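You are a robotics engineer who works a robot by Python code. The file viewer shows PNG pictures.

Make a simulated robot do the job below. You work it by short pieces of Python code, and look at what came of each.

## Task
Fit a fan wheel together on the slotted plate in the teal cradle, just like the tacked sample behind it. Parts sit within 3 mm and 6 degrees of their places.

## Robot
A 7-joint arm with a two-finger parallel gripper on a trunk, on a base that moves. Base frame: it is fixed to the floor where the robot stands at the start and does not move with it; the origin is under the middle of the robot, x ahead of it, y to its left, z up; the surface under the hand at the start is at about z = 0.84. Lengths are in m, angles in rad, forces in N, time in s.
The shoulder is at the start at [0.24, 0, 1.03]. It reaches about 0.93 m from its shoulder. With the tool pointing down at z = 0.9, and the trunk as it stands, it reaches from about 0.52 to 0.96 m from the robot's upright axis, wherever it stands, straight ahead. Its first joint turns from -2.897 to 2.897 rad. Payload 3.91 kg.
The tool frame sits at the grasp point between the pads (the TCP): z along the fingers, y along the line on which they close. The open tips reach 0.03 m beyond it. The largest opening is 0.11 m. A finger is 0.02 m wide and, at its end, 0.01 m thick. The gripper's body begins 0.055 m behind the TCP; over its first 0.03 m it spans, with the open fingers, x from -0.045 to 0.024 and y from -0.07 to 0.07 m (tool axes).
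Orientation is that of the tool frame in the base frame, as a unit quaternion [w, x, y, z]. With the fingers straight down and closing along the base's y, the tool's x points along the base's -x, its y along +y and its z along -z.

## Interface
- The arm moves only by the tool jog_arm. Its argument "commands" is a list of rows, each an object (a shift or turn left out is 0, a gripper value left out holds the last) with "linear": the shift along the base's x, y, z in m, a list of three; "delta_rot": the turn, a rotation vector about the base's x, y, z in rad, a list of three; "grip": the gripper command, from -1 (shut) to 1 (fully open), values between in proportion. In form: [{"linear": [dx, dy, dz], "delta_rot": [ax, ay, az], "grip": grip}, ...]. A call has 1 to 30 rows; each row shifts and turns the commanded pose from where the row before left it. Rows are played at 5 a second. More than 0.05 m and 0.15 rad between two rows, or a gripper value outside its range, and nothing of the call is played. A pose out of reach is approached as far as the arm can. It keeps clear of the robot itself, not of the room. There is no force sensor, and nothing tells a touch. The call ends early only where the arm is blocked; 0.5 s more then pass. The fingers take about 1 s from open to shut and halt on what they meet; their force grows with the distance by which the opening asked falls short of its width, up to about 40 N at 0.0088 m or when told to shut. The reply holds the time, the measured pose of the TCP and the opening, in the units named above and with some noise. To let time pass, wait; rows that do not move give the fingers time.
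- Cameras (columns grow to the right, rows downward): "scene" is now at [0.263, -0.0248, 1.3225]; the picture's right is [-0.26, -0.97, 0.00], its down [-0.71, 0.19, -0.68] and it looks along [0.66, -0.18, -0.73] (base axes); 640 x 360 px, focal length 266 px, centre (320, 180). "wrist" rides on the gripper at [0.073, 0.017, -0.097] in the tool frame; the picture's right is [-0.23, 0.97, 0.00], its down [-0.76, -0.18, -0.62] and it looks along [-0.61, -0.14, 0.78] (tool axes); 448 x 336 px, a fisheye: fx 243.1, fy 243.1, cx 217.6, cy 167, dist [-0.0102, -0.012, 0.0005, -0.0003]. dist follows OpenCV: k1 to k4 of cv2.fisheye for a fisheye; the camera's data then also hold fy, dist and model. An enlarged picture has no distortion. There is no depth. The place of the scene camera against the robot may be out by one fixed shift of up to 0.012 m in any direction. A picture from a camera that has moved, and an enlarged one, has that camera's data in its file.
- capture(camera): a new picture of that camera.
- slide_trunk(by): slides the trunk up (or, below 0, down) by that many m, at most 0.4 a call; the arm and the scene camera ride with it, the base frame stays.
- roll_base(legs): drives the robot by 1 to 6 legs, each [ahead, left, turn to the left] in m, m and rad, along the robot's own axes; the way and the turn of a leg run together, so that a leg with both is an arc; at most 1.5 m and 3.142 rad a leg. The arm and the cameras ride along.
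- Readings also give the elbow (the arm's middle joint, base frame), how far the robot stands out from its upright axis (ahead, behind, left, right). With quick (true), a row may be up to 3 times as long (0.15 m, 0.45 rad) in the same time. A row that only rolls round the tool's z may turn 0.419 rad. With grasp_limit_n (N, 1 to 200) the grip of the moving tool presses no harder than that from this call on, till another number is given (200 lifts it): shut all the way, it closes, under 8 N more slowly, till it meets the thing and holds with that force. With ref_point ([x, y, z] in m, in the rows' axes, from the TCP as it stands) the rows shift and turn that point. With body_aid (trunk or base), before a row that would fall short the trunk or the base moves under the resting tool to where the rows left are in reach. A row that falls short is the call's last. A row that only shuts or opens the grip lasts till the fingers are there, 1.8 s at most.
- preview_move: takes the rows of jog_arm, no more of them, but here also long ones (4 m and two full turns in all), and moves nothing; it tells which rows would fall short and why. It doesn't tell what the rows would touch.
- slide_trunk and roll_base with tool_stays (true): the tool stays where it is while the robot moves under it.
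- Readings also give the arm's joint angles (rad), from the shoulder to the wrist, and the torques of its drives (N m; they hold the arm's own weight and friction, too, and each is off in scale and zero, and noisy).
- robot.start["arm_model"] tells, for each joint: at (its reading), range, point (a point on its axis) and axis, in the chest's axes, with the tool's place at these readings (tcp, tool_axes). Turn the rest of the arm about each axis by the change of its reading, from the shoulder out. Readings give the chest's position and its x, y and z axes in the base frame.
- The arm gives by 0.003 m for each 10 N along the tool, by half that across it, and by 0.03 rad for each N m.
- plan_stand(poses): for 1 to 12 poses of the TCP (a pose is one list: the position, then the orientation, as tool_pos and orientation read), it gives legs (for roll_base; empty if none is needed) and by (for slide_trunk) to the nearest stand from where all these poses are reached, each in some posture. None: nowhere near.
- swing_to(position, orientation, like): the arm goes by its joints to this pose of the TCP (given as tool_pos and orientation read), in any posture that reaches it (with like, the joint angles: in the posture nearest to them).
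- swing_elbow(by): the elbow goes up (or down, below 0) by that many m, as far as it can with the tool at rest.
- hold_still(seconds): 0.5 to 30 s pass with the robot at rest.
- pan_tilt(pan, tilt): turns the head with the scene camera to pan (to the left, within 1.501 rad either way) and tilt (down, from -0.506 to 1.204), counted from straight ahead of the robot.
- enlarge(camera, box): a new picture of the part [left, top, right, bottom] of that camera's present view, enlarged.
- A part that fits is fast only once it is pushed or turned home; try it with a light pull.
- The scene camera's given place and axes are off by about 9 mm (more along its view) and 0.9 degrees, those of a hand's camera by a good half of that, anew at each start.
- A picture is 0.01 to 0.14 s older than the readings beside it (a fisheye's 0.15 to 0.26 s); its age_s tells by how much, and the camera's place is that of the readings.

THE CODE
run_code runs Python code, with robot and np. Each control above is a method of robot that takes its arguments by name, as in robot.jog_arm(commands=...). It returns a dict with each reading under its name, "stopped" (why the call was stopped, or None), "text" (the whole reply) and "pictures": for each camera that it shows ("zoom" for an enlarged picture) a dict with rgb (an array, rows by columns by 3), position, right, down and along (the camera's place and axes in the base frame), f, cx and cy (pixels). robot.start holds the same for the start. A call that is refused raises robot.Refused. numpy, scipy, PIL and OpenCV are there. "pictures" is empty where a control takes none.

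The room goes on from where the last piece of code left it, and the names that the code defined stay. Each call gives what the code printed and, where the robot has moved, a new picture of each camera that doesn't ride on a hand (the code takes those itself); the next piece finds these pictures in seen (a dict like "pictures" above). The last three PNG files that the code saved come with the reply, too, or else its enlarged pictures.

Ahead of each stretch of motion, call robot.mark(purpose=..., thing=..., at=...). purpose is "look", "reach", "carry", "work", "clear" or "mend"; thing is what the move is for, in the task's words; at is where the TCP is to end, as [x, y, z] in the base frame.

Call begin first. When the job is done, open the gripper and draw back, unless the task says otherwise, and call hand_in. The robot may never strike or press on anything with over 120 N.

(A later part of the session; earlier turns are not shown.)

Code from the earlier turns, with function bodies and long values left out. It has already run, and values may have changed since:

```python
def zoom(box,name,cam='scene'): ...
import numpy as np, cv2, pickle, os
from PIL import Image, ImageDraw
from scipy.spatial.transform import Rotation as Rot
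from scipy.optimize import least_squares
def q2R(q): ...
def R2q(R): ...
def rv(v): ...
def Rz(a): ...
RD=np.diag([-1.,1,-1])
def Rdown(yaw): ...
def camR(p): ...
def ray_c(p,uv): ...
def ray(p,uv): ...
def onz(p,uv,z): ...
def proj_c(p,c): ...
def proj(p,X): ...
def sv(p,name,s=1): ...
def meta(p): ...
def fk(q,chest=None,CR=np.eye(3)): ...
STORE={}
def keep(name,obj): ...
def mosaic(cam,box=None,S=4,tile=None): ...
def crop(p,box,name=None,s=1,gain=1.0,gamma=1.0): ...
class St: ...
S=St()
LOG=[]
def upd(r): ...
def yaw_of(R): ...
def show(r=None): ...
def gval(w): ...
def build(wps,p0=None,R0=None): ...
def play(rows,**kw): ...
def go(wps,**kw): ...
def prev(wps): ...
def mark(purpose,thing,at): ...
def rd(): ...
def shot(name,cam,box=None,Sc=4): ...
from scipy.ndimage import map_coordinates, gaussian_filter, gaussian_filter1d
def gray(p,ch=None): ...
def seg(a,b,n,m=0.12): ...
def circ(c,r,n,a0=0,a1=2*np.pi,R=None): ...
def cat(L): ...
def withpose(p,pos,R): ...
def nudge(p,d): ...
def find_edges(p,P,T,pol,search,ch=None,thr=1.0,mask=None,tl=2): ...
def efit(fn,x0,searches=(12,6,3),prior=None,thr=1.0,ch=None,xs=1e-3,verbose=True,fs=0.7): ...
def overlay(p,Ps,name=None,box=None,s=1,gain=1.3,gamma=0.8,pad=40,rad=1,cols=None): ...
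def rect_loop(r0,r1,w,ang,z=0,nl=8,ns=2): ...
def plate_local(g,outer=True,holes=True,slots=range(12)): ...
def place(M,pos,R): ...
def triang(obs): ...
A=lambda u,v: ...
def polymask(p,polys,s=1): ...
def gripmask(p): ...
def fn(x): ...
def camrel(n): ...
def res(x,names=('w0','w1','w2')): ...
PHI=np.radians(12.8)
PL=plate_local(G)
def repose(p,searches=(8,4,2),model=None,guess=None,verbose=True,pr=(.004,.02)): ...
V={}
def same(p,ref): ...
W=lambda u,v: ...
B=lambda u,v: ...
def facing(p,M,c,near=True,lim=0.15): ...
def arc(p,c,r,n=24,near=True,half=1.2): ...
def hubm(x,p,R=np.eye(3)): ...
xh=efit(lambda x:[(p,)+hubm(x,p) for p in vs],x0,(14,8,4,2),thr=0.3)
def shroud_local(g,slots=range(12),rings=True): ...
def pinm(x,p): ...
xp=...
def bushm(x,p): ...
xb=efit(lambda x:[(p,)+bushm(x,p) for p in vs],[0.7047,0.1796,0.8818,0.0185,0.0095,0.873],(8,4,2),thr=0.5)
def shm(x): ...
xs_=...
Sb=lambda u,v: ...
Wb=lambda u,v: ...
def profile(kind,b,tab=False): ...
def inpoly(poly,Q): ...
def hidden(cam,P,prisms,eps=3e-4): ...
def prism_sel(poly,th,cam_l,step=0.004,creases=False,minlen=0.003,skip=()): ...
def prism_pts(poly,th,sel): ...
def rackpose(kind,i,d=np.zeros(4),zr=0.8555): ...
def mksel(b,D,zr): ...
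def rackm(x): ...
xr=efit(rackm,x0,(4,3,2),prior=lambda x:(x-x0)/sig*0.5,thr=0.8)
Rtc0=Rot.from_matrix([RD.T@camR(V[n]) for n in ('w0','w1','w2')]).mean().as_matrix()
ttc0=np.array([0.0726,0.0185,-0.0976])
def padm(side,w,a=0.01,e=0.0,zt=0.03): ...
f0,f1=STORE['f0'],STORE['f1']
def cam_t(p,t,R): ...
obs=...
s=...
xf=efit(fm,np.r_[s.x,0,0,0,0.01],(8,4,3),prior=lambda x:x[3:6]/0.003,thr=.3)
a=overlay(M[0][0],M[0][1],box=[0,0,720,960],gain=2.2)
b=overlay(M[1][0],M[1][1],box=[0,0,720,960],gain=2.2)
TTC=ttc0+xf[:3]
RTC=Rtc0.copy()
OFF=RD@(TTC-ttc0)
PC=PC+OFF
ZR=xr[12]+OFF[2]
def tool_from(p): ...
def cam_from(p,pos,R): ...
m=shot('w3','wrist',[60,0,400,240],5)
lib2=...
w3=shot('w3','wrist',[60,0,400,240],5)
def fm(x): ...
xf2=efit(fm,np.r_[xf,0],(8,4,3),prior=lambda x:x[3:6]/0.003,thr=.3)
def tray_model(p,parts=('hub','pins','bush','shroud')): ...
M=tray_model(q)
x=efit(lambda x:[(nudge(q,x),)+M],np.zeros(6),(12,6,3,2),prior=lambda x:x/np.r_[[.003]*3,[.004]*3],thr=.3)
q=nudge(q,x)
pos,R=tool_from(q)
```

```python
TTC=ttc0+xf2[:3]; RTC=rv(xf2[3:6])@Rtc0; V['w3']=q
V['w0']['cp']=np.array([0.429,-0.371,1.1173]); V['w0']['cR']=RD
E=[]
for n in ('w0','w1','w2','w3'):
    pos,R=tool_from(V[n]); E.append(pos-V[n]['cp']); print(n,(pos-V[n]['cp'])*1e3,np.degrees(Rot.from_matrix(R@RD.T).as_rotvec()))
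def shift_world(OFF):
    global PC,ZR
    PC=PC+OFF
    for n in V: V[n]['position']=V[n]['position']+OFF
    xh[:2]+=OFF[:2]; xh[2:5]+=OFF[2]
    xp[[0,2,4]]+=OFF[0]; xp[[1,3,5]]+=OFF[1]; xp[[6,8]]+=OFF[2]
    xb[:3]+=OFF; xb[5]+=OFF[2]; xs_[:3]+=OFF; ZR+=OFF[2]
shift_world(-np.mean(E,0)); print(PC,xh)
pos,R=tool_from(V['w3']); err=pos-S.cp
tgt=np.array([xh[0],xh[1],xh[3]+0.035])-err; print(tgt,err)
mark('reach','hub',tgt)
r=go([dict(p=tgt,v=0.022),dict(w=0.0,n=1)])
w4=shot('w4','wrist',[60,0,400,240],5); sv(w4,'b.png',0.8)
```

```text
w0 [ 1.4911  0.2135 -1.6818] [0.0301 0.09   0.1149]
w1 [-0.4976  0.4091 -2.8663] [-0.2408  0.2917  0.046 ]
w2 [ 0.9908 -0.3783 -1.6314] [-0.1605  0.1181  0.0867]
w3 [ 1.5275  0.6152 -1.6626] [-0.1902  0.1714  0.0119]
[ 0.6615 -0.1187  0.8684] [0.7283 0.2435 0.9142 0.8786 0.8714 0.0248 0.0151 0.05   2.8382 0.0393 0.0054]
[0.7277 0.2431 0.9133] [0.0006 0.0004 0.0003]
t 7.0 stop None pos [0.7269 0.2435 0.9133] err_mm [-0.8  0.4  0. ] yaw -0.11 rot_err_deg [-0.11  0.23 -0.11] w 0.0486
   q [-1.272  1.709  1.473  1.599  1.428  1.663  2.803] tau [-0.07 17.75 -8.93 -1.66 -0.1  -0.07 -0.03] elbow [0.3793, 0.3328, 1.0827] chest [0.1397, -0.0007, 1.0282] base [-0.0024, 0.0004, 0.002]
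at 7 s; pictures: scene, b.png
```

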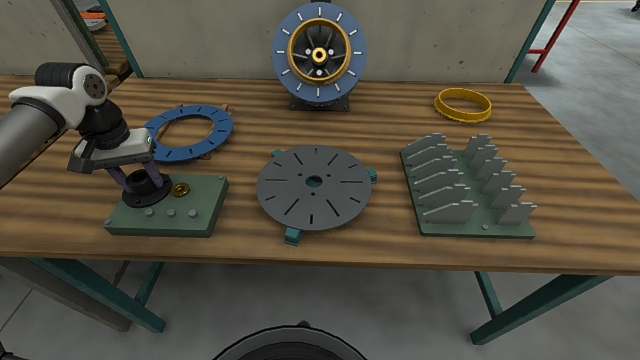

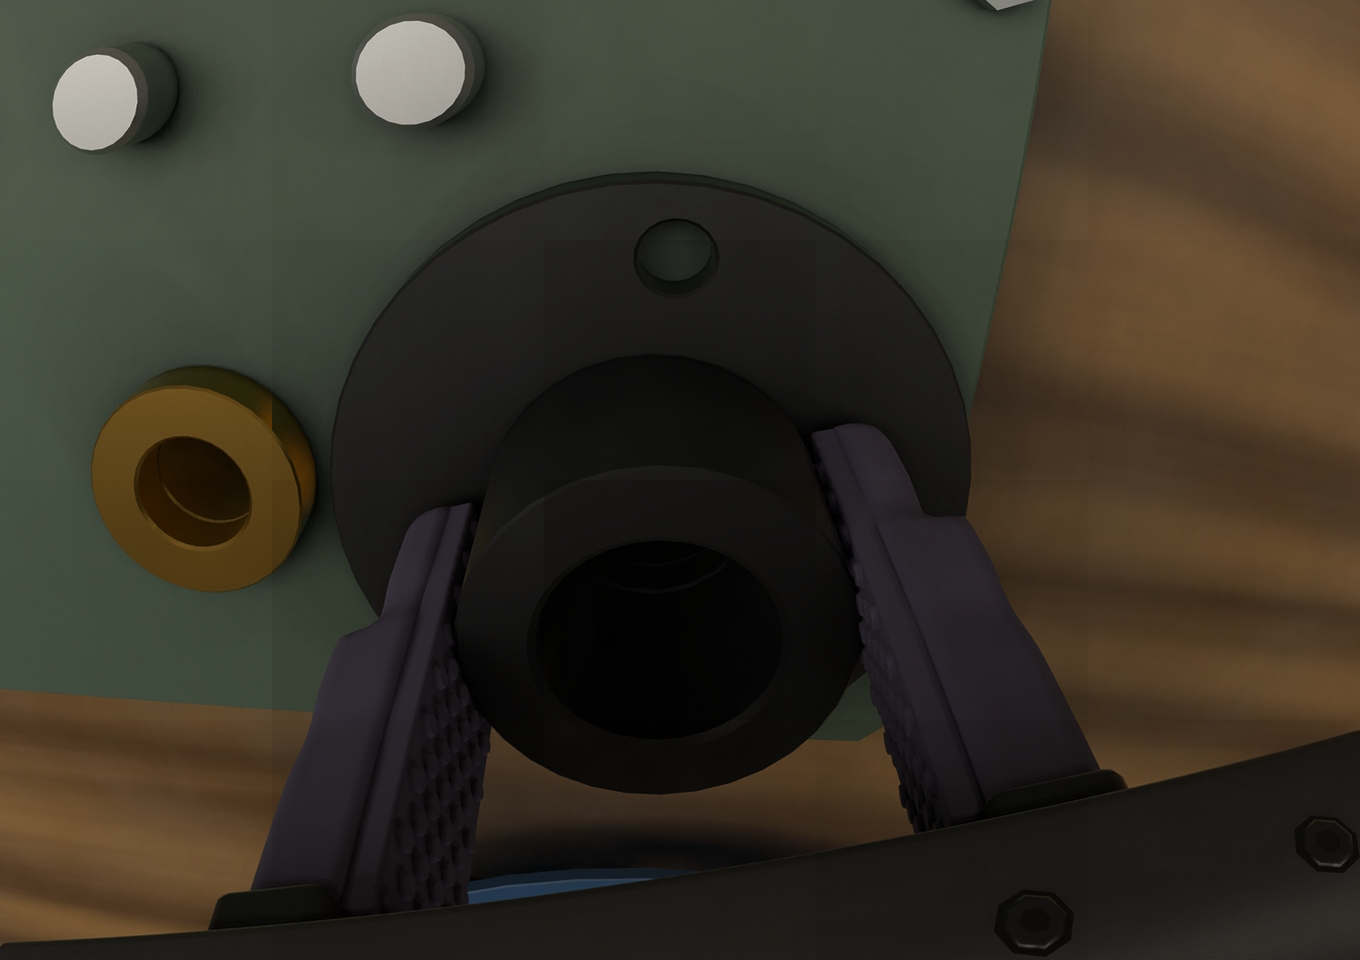

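```python
p=V['w3']; c=np.array(xh[:2]); d=c-p['position'][:2]; d/=np.linalg.norm(d)
zz=np.arange(0.915,0.835,-0.002); P=np.c_[np.tile(c+d*0.015,(len(zz),1)),zz]; uv=proj(p,P)
g=map_coordinates(p['rgb'][...,0].astype(float),[uv[:,1],uv[:,0]],order=1); print(np.c_[(zz-0.8707)*1e3,g].round(1).T)
hubz=PC[2]+(S.cp[2]-0.8707)   # TCP height with the flange on the plate
mark('carry','hub',[PC[0],PC[1],hubz])
p0=S.cp.copy()
r=go([dict(p=p0+[0,0,0.012],n=1),dict(p=p0+[0,0,0.05],v=0.02),dict(p=p0+[-0.005,-0.03,0.065],n=1),dict(p=[PC[0]+0.006,PC[1]+0.03,p0[2]+0.06]),dict(p=[PC[0],PC[1],hubz+0.035],n=2),dict(n=1)])
w5=shot('w5','wrist',[20,0,448,240],4); sv(w5,'a.png',0.9)
m=shot('s5','scene',[250,110,380,240],6); sv(m,'b.png',1.5)
```

```text
[[ 44.3  42.3  40.3  38.3  36.3  34.3  32.3  30.3  28.3  26.3  24.3  22.3  20.3  18.3  16.3  14.3  12.3  10.3   8.3   6.3   4.3   2.3   0.3  -1.7  -3.7  -5.7
   -7.7  -9.7 -11.7 -13.7 -15.7 -17.7 -19.7 -21.7 -23.7 -25.7 -27.7 -29.7 -31.7 -33.7 -35.7]
 [ 22.    5.    3.    3.8   4.    2.8   2.3   3.5   3.    2.1   3.9   2.7   2.    1.    2.6   2.    2.3   3.    8.1   2.7   2.2   2.4   3.9   1.8   1.3   2.
    2.5   2.    3.    2.1   2.    1.9   6.2   7.5   8.    9.    8.8  10.7   7.9  15.8  26.2]]
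t 10.2 stop None pos [ 0.6621 -0.1185  0.9466] err_mm [0.6 0.2 0.7] yaw -0.11 rot_err_deg [-0.11  0.23 -0.11] w 0.0487
   q [-0.761  1.88   1.443  1.977  1.236  1.56   1.908] tau [ -0.46  15.3  -11.61  -4.07  -0.27  -0.09   0.04] elbow [0.5133, 0.2103, 1.144] chest [0.1409, -0.0004, 1.0301] base [-0.0024, 0.0004, 0.002]
at 10 s; pictures: scene, a.png, b.png
```

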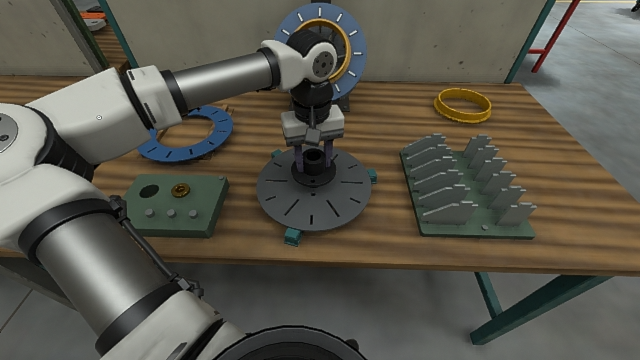

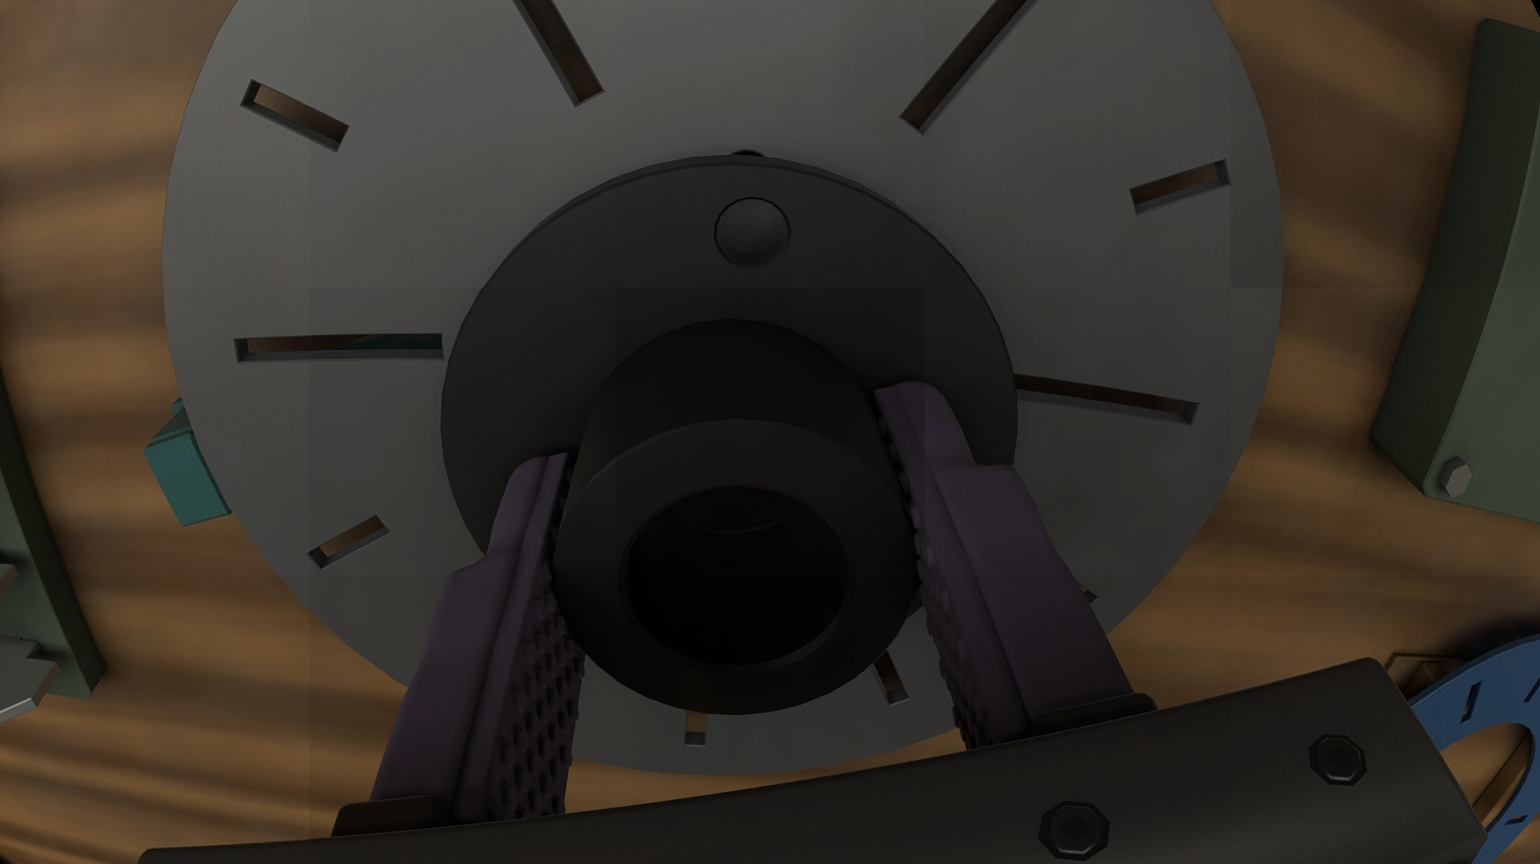

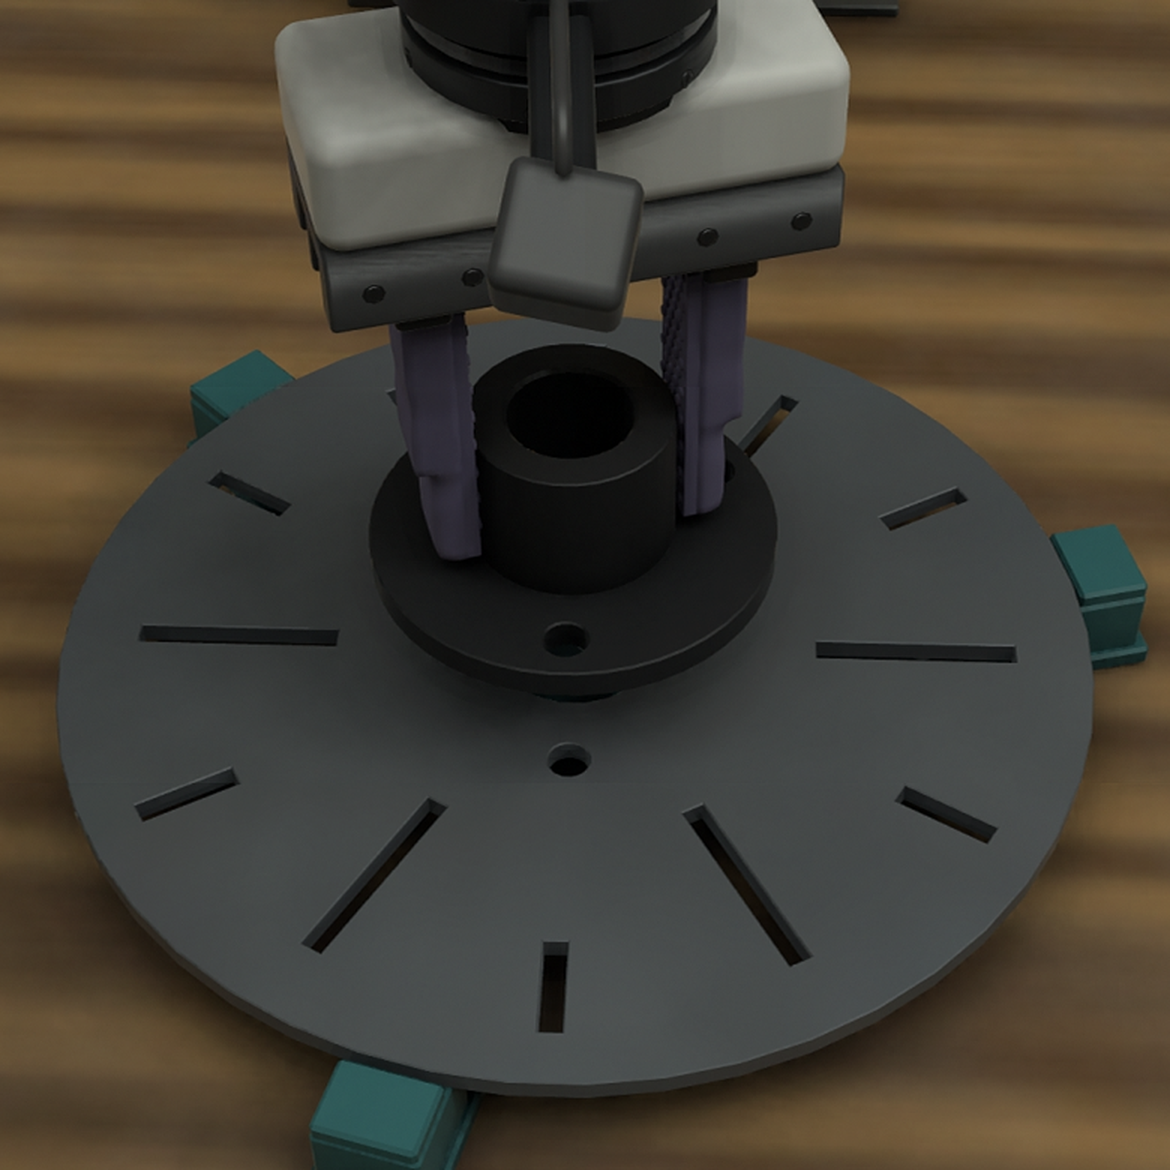

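```python
lib6=r'''
from scipy.spatial import ConvexHull
def boxpts(lo,hi,n=5):
    g=[np.linspace(a,b,n) for a,b in zip(lo,hi)]; return np.array(np.meshgrid(*g)).reshape(3,-1).T
def cylpts(r,z0,z1,c=(0,0)): return np.vstack([circ([c[0],c[1],z],r,32)[0] for z in (z0,z1)])
def hand_solids(w,body=True):
    out=[]
    for s in (-1,1):
        for lo,hi in (([-.0105,w/2-.0005,-.0],[.0105,w/2+.011,.0305]),([-.0105,w/2-.0005,-.05],[.0105,w/2+.019,.009]),([-.014,w/2+.001,-.06],[.014,w/2+.024,-.042])):
            out.append(boxpts(lo,hi)*[1,s,1])
    if body:
        for y in np.arange(-.075,.074,.025): out.append(boxpts([-.024,y,-.085],[.0225,y+.025,-.055]))
    return out
def solidmask(p,solids,grow=5,base=None):
    m=np.zeros(p['rgb'].shape[:2],np.uint8)
    for P in solids:
        c=(P-np.array(p['position']))@camR(p); k=c[:,2]>(-0.2*np.linalg.norm(c,axis=1) if p.get('model')=='fisheye' else 0.01)
        if k.sum()<3: continue
        uv=np.clip(proj_c(p,c[k]),-2e4,2e4).astype(np.float32)
        cv2.fillConvexPoly(m,cv2.convexHull(uv).round().astype(np.int32),1)
    if grow: m=cv2.dilate(m,np.ones((2*grow+1,2*grow+1),np.uint8))
    m=m==0
    return m if base is None else m&base
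def handmask(p,w,grow=4):
    q=withpose(p,TTC,RTC); m=solidmask(q,hand_solids(w,False),grow)
    Sx=p['f']/243.1; off=np.array([217.6-p['cx']/Sx,167-p['cy']/Sx])
    poly=np.array([(0,240),(55,233),(140,228),(220,218),(300,202),(400,180),(448,215),(448,336),(0,336)],float)
    m&=polymask(p,[(poly-off)*Sx])
    H,W=m.shape; U,Vv=np.meshgrid(np.arange(W)/Sx+off[0]-217.6,np.arange(H)/Sx+off[1]-167)
    return m&(np.hypot(U,Vv)<268)
def xf_(P,pos,R): return P@R.T+pos
def dR(Ra,Rb): return np.degrees(Rot.from_matrix(Ra@Rb.T).as_rotvec())
def scene_guess(p):
    """correct the scene camera's data by the fixed mount error"""
    R=camR(p); return withpose(p,np.array(p['position'])+R@SC_T,R@SC_R)
'''
open('lib6.py','w').write(lib6); exec(lib6)
SC_R=camR(STORE['s3']).T@camR(V['s3']); SC_T=camR(STORE['s3']).T@(V['s3']['position']-STORE['s3']['position'])
HUB=dict(zt=0.0436,zf=0.0079,zb=0.0007,rb=0.0248,ri=0.0151,rf=0.050,rh=0.0392,hr=0.0054)
def hub_local(cam_l,holes=(0,1,2)):
    h=HUB; p={'position':cam_l}
    L=[circ([0,0,h['zt']],h['rb'],40)+(0,),circ([0,0,h['zt']],h['ri'],30)+(1,),arc(p,[0,0,h['zf']],h['rb'],20,True,1.0)+(0,)]
    d=np.hypot(*cam_l[:2]); a=np.arccos(min(0.99,h['rf']/d)); a0=np.arctan2(cam_l[1],cam_l[0])
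    L.append(circ([0,0,h['zb']],h['rf'],16,a0-a*.8,a0+a*.8)+(0,))
    L+=[circ([0,0,h['zf']],h['rf'],20,a0+a*1.1,a0+2.0)+(0,),circ([0,0,h['zf']],h['rf'],20,a0-2.0,a0-a*1.1)+(0,)]
    for k in holes:
        a=np.pi/6+k*2*np.pi/3; L.append(circ([h['rh']*np.cos(a),h['rh']*np.sin(a),h['zf']],h['hr'],20)+(0,))
    return cat(L)
def hub_solids(pos,R): return [xf_(cylpts(.0505,0,.0085),pos,R),xf_(cylpts(.0255,0,.044),pos,R)]
hp=np.array([PC[0],PC[1],PC[2]+0.035]); hR=Rz(PHI)
q=cam_from(w5,S.cp,S.cR); hm=handmask(q,S.w); q['mask']=solidmask(q,hub_solids(hp,hR),base=hm)
q=repose(q,(10,5,3,2)); pos,R=tool_from(q); print('tool err',(pos-S.cp)*1e3,dR(R,S.cR)); V['w5']=q
s5=scene_guess(STORE['s5']); sh=solidmask(s5,[xf_(P,pos,R) for P in hand_solids(S.w)]); s5['mask']=solidmask(s5,hub_solids(hp,hR),base=sh)
s5b=repose(s5,(8,4,2),pr=(.001,.003)); print((s5b['position']-s5['position'])*1e3,dR(camR(s5b),camR(s5))); s5=s5b
Ms=[hub_local(hR.T@(p['position']-hp),(1,)) for p in (q,s5)]
def fn(x): return [(p,)+place(M,hp+x[:3],rv(x[3:])@hR)+(dict(mask=mk),) for p,M,mk in zip((q,s5),Ms,(hm,sh))]
x=efit(fn,np.zeros(6),(10,5,3,2),thr=.2); print('hub off',x[:3]*1e3,np.degrees(x[3:]),efit.sd)
M=fn(x); overlay(q,[place(PL,PC,Rz(PHI))[0],M[0][1]],'a.png',box=[100,0,1500,900],gain=2.5); overlay(s5,M[1][1],'b.png',s=3,gain=2.5)
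x1=efit(lambda x:fn(x)[:1],np.zeros(6),(10,5,3,2),thr=.2); print('wrist only',x1[:3]*1e3,np.degrees(x1[3:]),efit.sd)
```

```text
fit n [147] of [360] med px [0.29]
tool err [ 1.0075 -1.1152 -0.9183] [0.0787 0.2322 0.0449]
fit n [244] of [360] med px [0.19]
[-0.1083 -0.4793 -0.2195] [ 0.0216 -0.0271  0.0204]
fit n [131, 140] of [166, 166] med px [0.51, 0.92]
hub off [ 1.1195 -0.763  -0.5055] [ 0.1564 -0.3959  0.0086] [0.     0.     0.0001 0.0012 0.0016 0.0019]
fit n [126] of [166] med px [0.31]
wrist only [ 1.1241 -0.9567 -1.1604] [ 0.0166 -0.0077 -0.0333] [0.     0.     0.0001 0.0011 0.0016 0.002 ]
at 10 s; pictures: a.png, b.png
```

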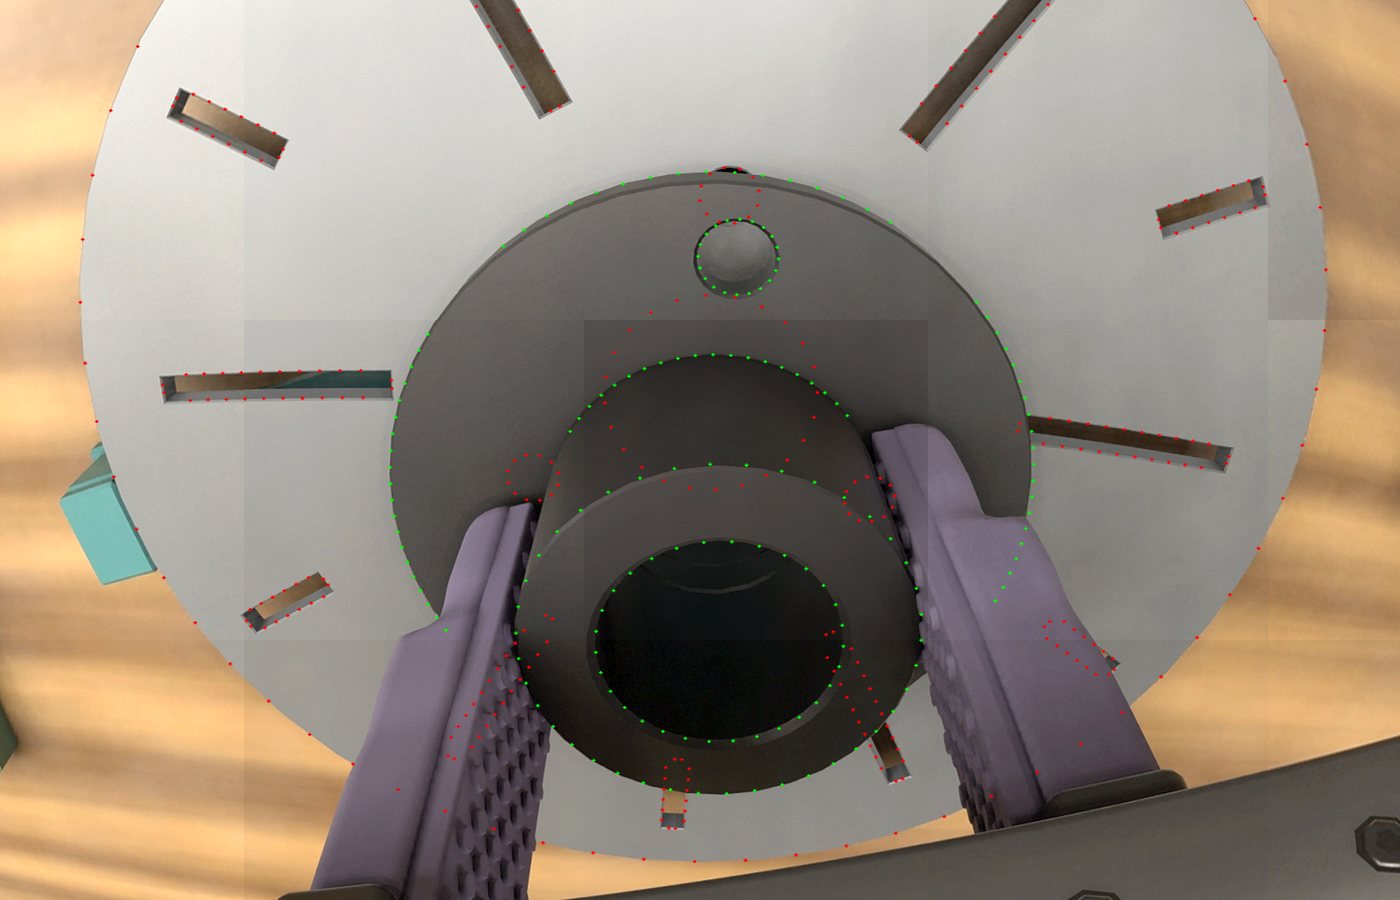

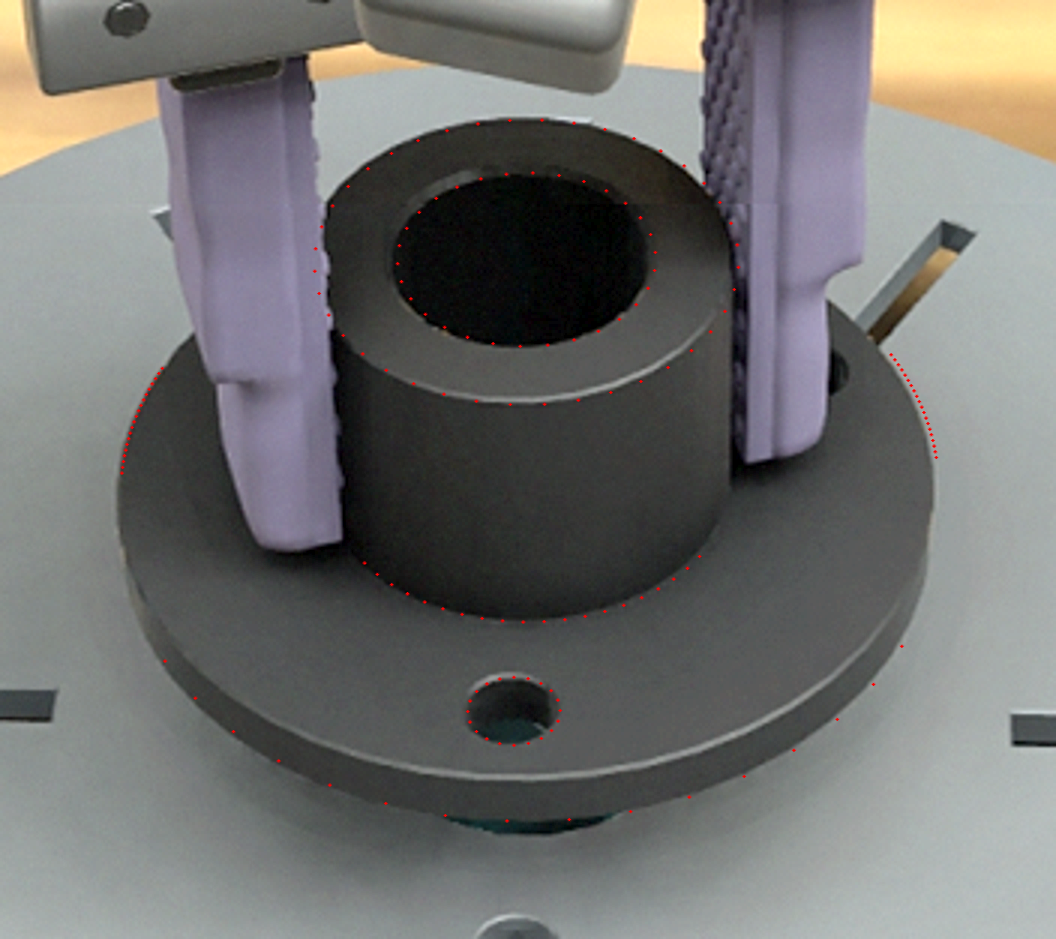

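```python
def still(t=0.5):
    r=robot.hold_still(seconds=t); upd(r); show(r)
def hub_meas(dz,scene=True,name='h'):
    hp=np.array([PC[0],PC[1],PC[2]+dz]); hR=Rz(PHI)
    w=shot(name+'w','wrist',[20,0,448,240],4)
    q=cam_from(w,S.cp,S.cR); hm=handmask(q,S.w); q['mask']=solidmask(q,hub_solids(hp,hR),base=hm)
    q=repose(q,(10,5,3,2)); pos,R=tool_from(q); print('tool err',(pos-S.cp)*1e3,dR(R,S.cR)); V[name+'w']=q
    cams=[(q,hm)]
    if scene:
        s=scene_guess(shot(name+'s','scene',[250,125,380,235],6)); sh=solidmask(s,[xf_(P,pos,R) for P in hand_solids(S.w)]); s['mask']=solidmask(s,hub_solids(hp,hR),base=sh)
        s=repose(s,(8,4,2),pr=(.001,.003)); cams.append((s,sh)); V[name+'s']=s
    out=[]
    for p,mk in cams:
        M=hub_local(hR.T@(p['position']-hp),(1,))
        fn=lambda x:[(p,)+place(M,hp+x[:3],rv(x[3:])@hR)+(dict(mask=mk),)]
        x=efit(fn,np.zeros(6),(10,5,3,2),thr=.2,prior=(lambda x:x[3:5]/0.003) if p is q else (lambda x:np.r_[x[3:5]/0.001,(x[2]-out[0][2])/1e-5])); print(p['cam'],'hub off',x[:3]*1e3,np.degrees(x[3:])); out.append(x)
        overlay(p,fn(x)[0][1],'a.png' if p is q else 'b.png',s=1.3 if p is q else 2.5,gain=2.5)
    return out
still(0.5); o=hub_meas(0.035,name='h1')
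```

```text
t 10.7 stop None pos [ 0.6621 -0.1186  0.9466] err_mm [0.6 0.1 0.7] yaw -0.11 rot_err_deg [-0.11  0.23 -0.11] w 0.0487
   q [-0.761  1.88   1.443  1.977  1.236  1.56   1.909] tau [  0.06  16.06 -11.17  -4.01  -0.19  -0.08  -0.04] elbow [0.5133, 0.2103, 1.144] chest [0.1409, -0.0006, 1.0301] base [-0.0024, 0.0004, 0.002]
fit n [150] of [360] med px [0.3]
tool err [ 1.0509 -0.337  -0.3484] [-0.0081  0.2467  0.0147]
fit n [245] of [360] med px [0.23]
fit n [126] of [166] med px [0.33]
wrist hub off [ 1.1629 -0.2477 -0.6056] [-0.0648  0.0092 -0.0485]
fit n [143] of [166] med px [0.35]
scene hub off [ 1.1869 -0.2261 -0.6058] [-0.0053 -0.0022  0.3474]
at 11 s; pictures: scene, a.png, b.png
```

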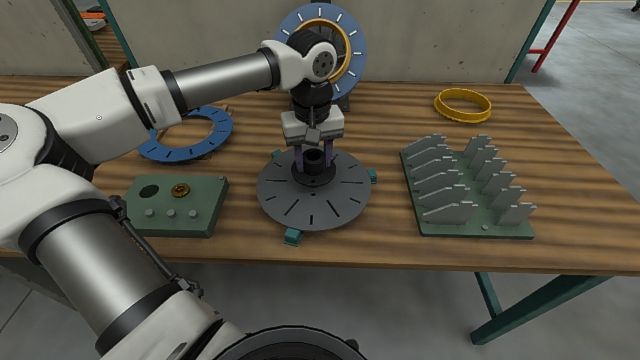

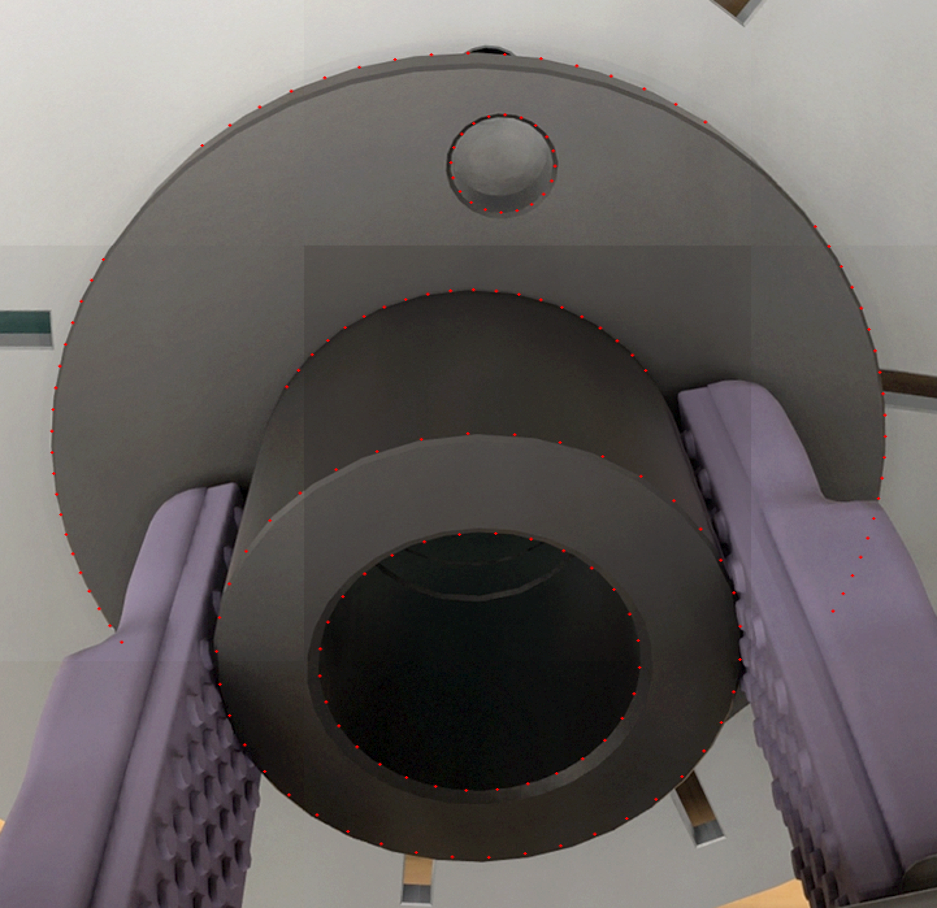

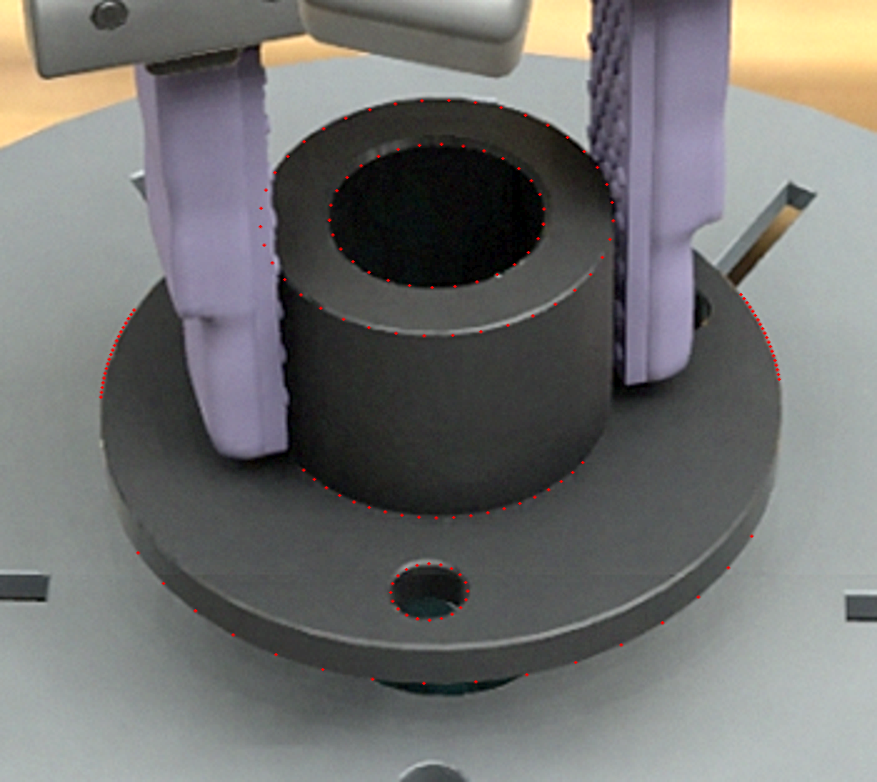

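```python
r=go([dict(p=S.cp+[-0.00117,0.00024,-0.013],n=2),dict(n=3)])
o=hub_meas(0.0214,name='h2')
```

```text
t 11.7 stop None pos [ 0.6608 -0.1189  0.9335] err_mm [ 0.5 -0.4  0.6] yaw -0.11 rot_err_deg [-0.11  0.23 -0.11] w 0.0487
   q [-0.763  1.864  1.464  1.995  1.258  1.543  1.901] tau [  0.06  16.02 -11.44  -3.97  -0.21  -0.07  -0.03] elbow [0.5115, 0.2145, 1.1384] chest [0.1409, -0.0006, 1.0301] base [-0.0024, 0.0004, 0.002]
fit n [157] of [360] med px [0.3]
tool err [ 0.5058 -0.012  -0.373 ] [-0.0428  0.1811 -0.0024]
fit n [237] of [360] med px [0.23]
fit n [124] of [166] med px [0.34]
wrist hub off [-0.5085  0.2878 -0.0463] [-0.0896 -0.0262  0.3448]
fit n [143] of [166] med px [0.27]
scene hub off [-0.2563  0.2945 -0.0464] [-0.0087 -0.0031  0.3986]
at 12 s; pictures: scene, a.png, b.png
```

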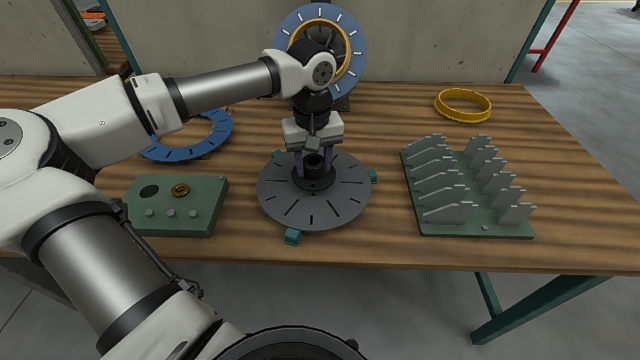

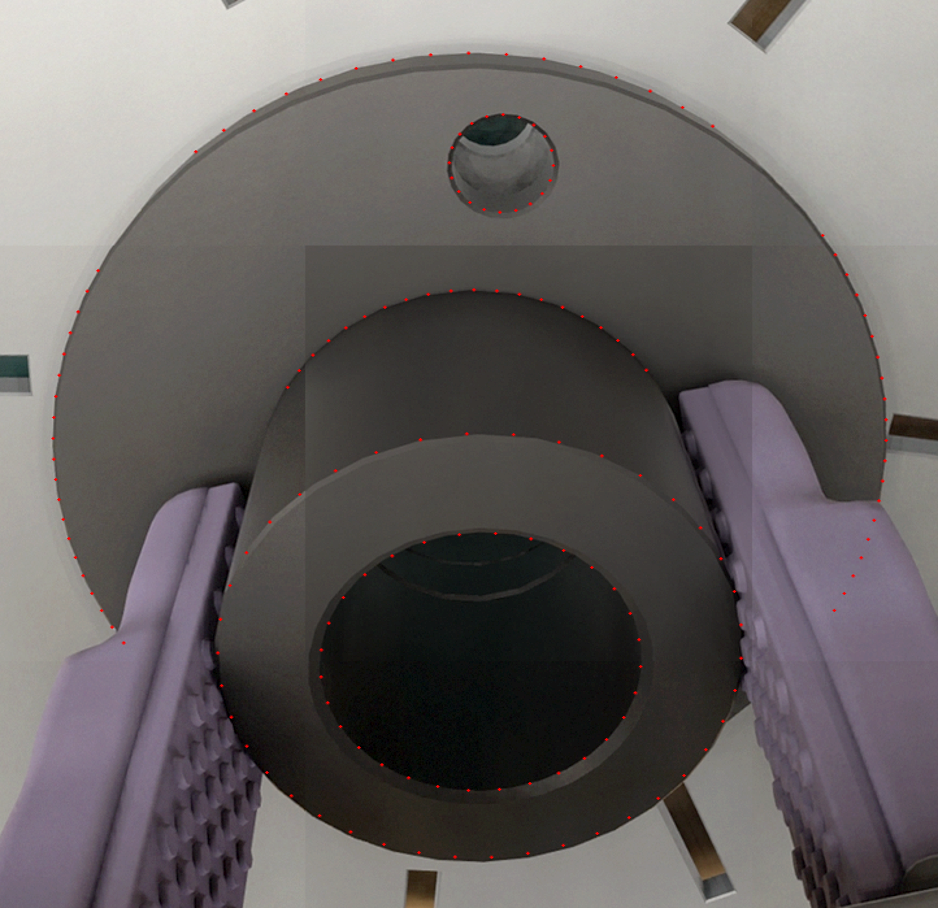

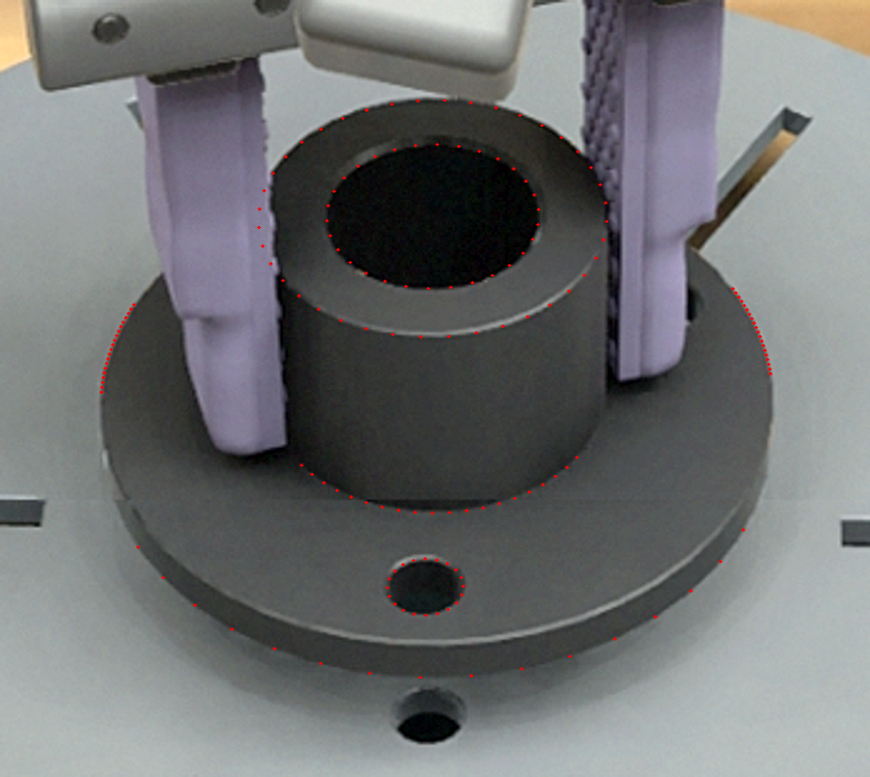

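```python
mark('work','hub',S.cp+[0.0003,-0.00025,-0.022])
p1=S.cp+[0.0003,-0.00025,-0.004]; R1=Rz(np.radians(-0.35))@S.cR
r=go([dict(p=p1,R=R1,n=1),dict(p=p1+[0,0,-0.018],n=4),dict(n=3)])
o=hub_meas(0.0,name='h3')
```

```text
t 13.4 stop None pos [ 0.661  -0.1186  0.9108] err_mm [ 0.4  0.1 -0.1] yaw -0.11 rot_err_deg [-0.11  0.23  0.24] w 0.0487
   q [-0.759  1.84   1.504  2.009  1.297  1.515  1.894] tau [ 0.4  15.64 -9.94 -3.34 -0.26  0.16  0.  ] elbow [0.5183, 0.2126, 1.1287] chest [0.1408, -0.0006, 1.0301] base [-0.0024, 0.0004, 0.002]
fit n [156] of [360] med px [0.19]
tool err [0.9972 0.1635 0.3251] [0.0143 0.2458 0.3265]
fit n [223] of [360] med px [0.23]
fit n [128] of [166] med px [0.34]
wrist hub off [0.2375 0.2578 0.0653] [-0.0244 -0.0068  0.3056]
fit n [141] of [166] med px [0.29]
scene hub off [0.333  0.2693 0.0651] [-0.0028 -0.0058  0.3773]
at 13 s; pictures: scene, a.png, b.png
```

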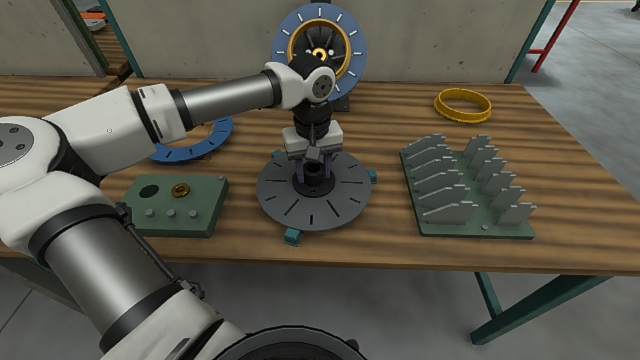

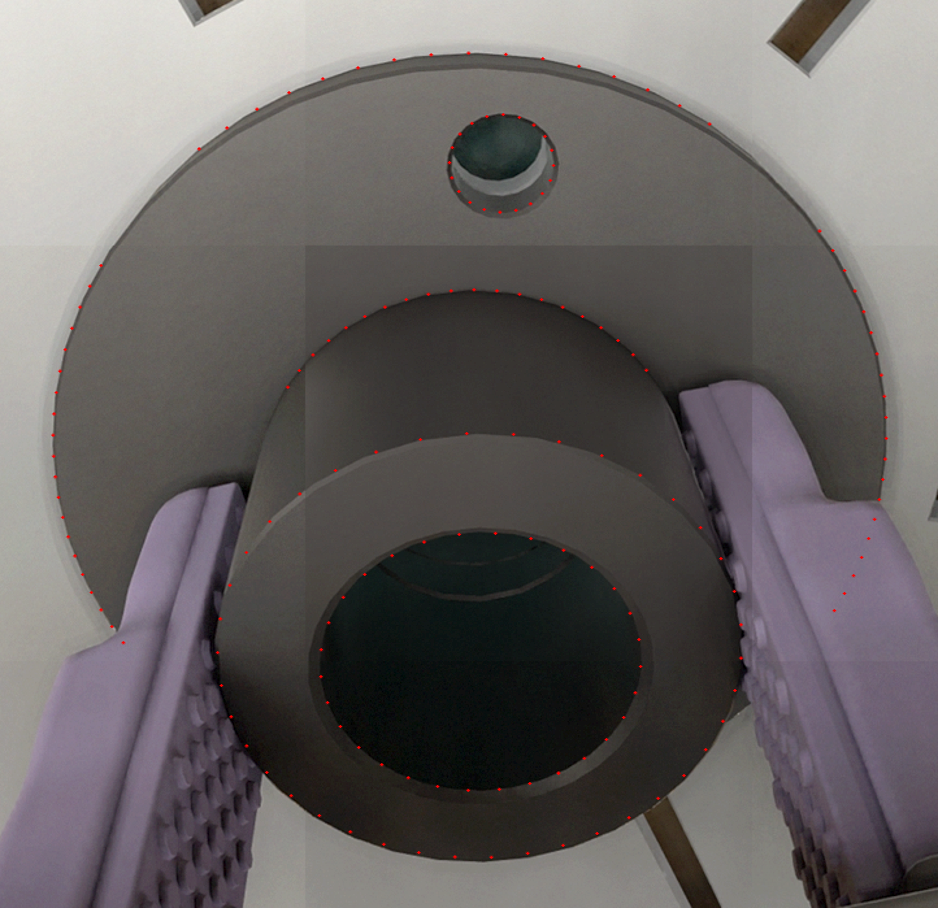

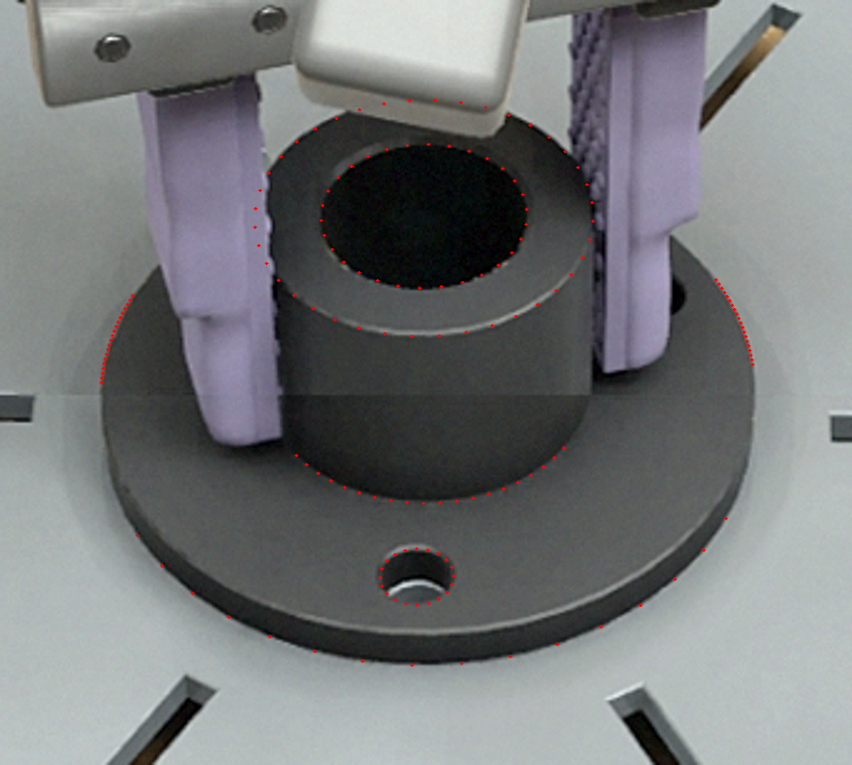

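```python
mark('work','hub',S.cp+[-0.0003,-0.0003,0.0004])
r=go([dict(p=S.cp+[-0.0003,-0.0003,0.0004],R=Rz(np.radians(-0.3))@S.cR,n=1),dict(n=3)])
o=hub_meas(0.0,name='h4')
for l in LOG[-6:]:
    p_,R_,_=fk(l['joint angles'],np.array(l['chest position']),np.array(l['chest axes']).T); print(l['time_s'],p_,dR(R_,RD),l['tool_pos'],l['orientation'])
print(r['text'])
```

```text
t 14.3 stop None pos [ 0.6606 -0.1185  0.9108] err_mm [ 0.3  0.5 -0.5] yaw -0.69 rot_err_deg [-0.11  0.12 -0.04] w 0.0487
   q [-0.759  1.84   1.504  2.011  1.297  1.515  1.901] tau [ -0.47  14.83 -10.46  -2.74  -0.5    0.09   0.05] elbow [0.5148, 0.2131, 1.1294] chest [0.1409, -0.0006, 1.0301] base [-0.0024, 0.0004, 0.002]
fit n [155] of [360] med px [0.2]
tool err [ 0.8646  0.5567 -0.0398] [0.0215 0.2461 0.1699]
fit n [223] of [360] med px [0.22]
fit n [127] of [166] med px [0.35]
wrist hub off [-0.1899  0.3516  0.0876] [-0.0466 -0.0062 -0.1114]
fit n [138] of [166] med px [0.24]
scene hub off [-0.1204  0.3585  0.0873] [ 0.0015 -0.0055 -0.1489]
7.0 [0.7272 0.2424 0.9146] [-0.0844 -0.0145 -0.1093] [0.7269, 0.2435, 0.9133] [-0.002, 0.001, 1.0, -0.001]
10.2 [ 0.6625 -0.1195  0.9472] [-0.1327  0.0519 -0.045 ] [0.6621, -0.1185, 0.9466] [-0.002, 0.001, 1.0, -0.001]
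10.7 [ 0.6625 -0.1198  0.9471] [-0.127   0.0576 -0.1081] [0.6621, -0.1186, 0.9466] [-0.002, 0.001, 1.0, -0.001]
11.7 [ 0.6605 -0.1193  0.9339] [-0.1357  0.1288 -0.1764] [0.6608, -0.1189, 0.9335] [-0.002, 0.001, 1.0, -0.001]
13.4 [ 0.6612 -0.1192  0.9128] [-0.0924  0.1084 -0.2229] [0.661, -0.1186, 0.9108] [-0.002, 0.001, 1.0, -0.001]
14.3 [ 0.6606 -0.1194  0.9125] [-0.0655  0.1294 -0.7341] [0.6606, -0.1185, 0.9108] [-0.001, 0.006, 1.0, -0.001]
time_s: 14.3
tool_pos: [0.6606, -0.1185, 0.9108]
orientation: [-0.001, 0.006, 1.0, -0.001]
width: 0.0487
joint angles: [-0.759, 1.84, 1.504, 2.011, 1.297, 1.515, 1.901]
joint torques: [-0.47, 14.83, -10.46, -2.74, -0.5, 0.09, 0.05]
elbow: [0.5148, 0.2131, 1.1294]
joints allow a turn about the tool's z of: [1.047, -4.887]
trunk travel left (down, up): [-0.545, 0.138]
robot x, y, heading: [-0.0024, 0.0004, 0.002]
stands out: [0.707, 0.34, 0.34, 0.34]
chest position: [0.1409, -0.0006, 1.0301]
chest axes: [[1.0, 0.0, -0.0005], [0.0, 1.0, 0.0001], [0.0005, -0.0001, 1.0]]
head pan, tilt: [-0.262, 0.826]
at 14 s; pictures: scene, a.png, b.png
```

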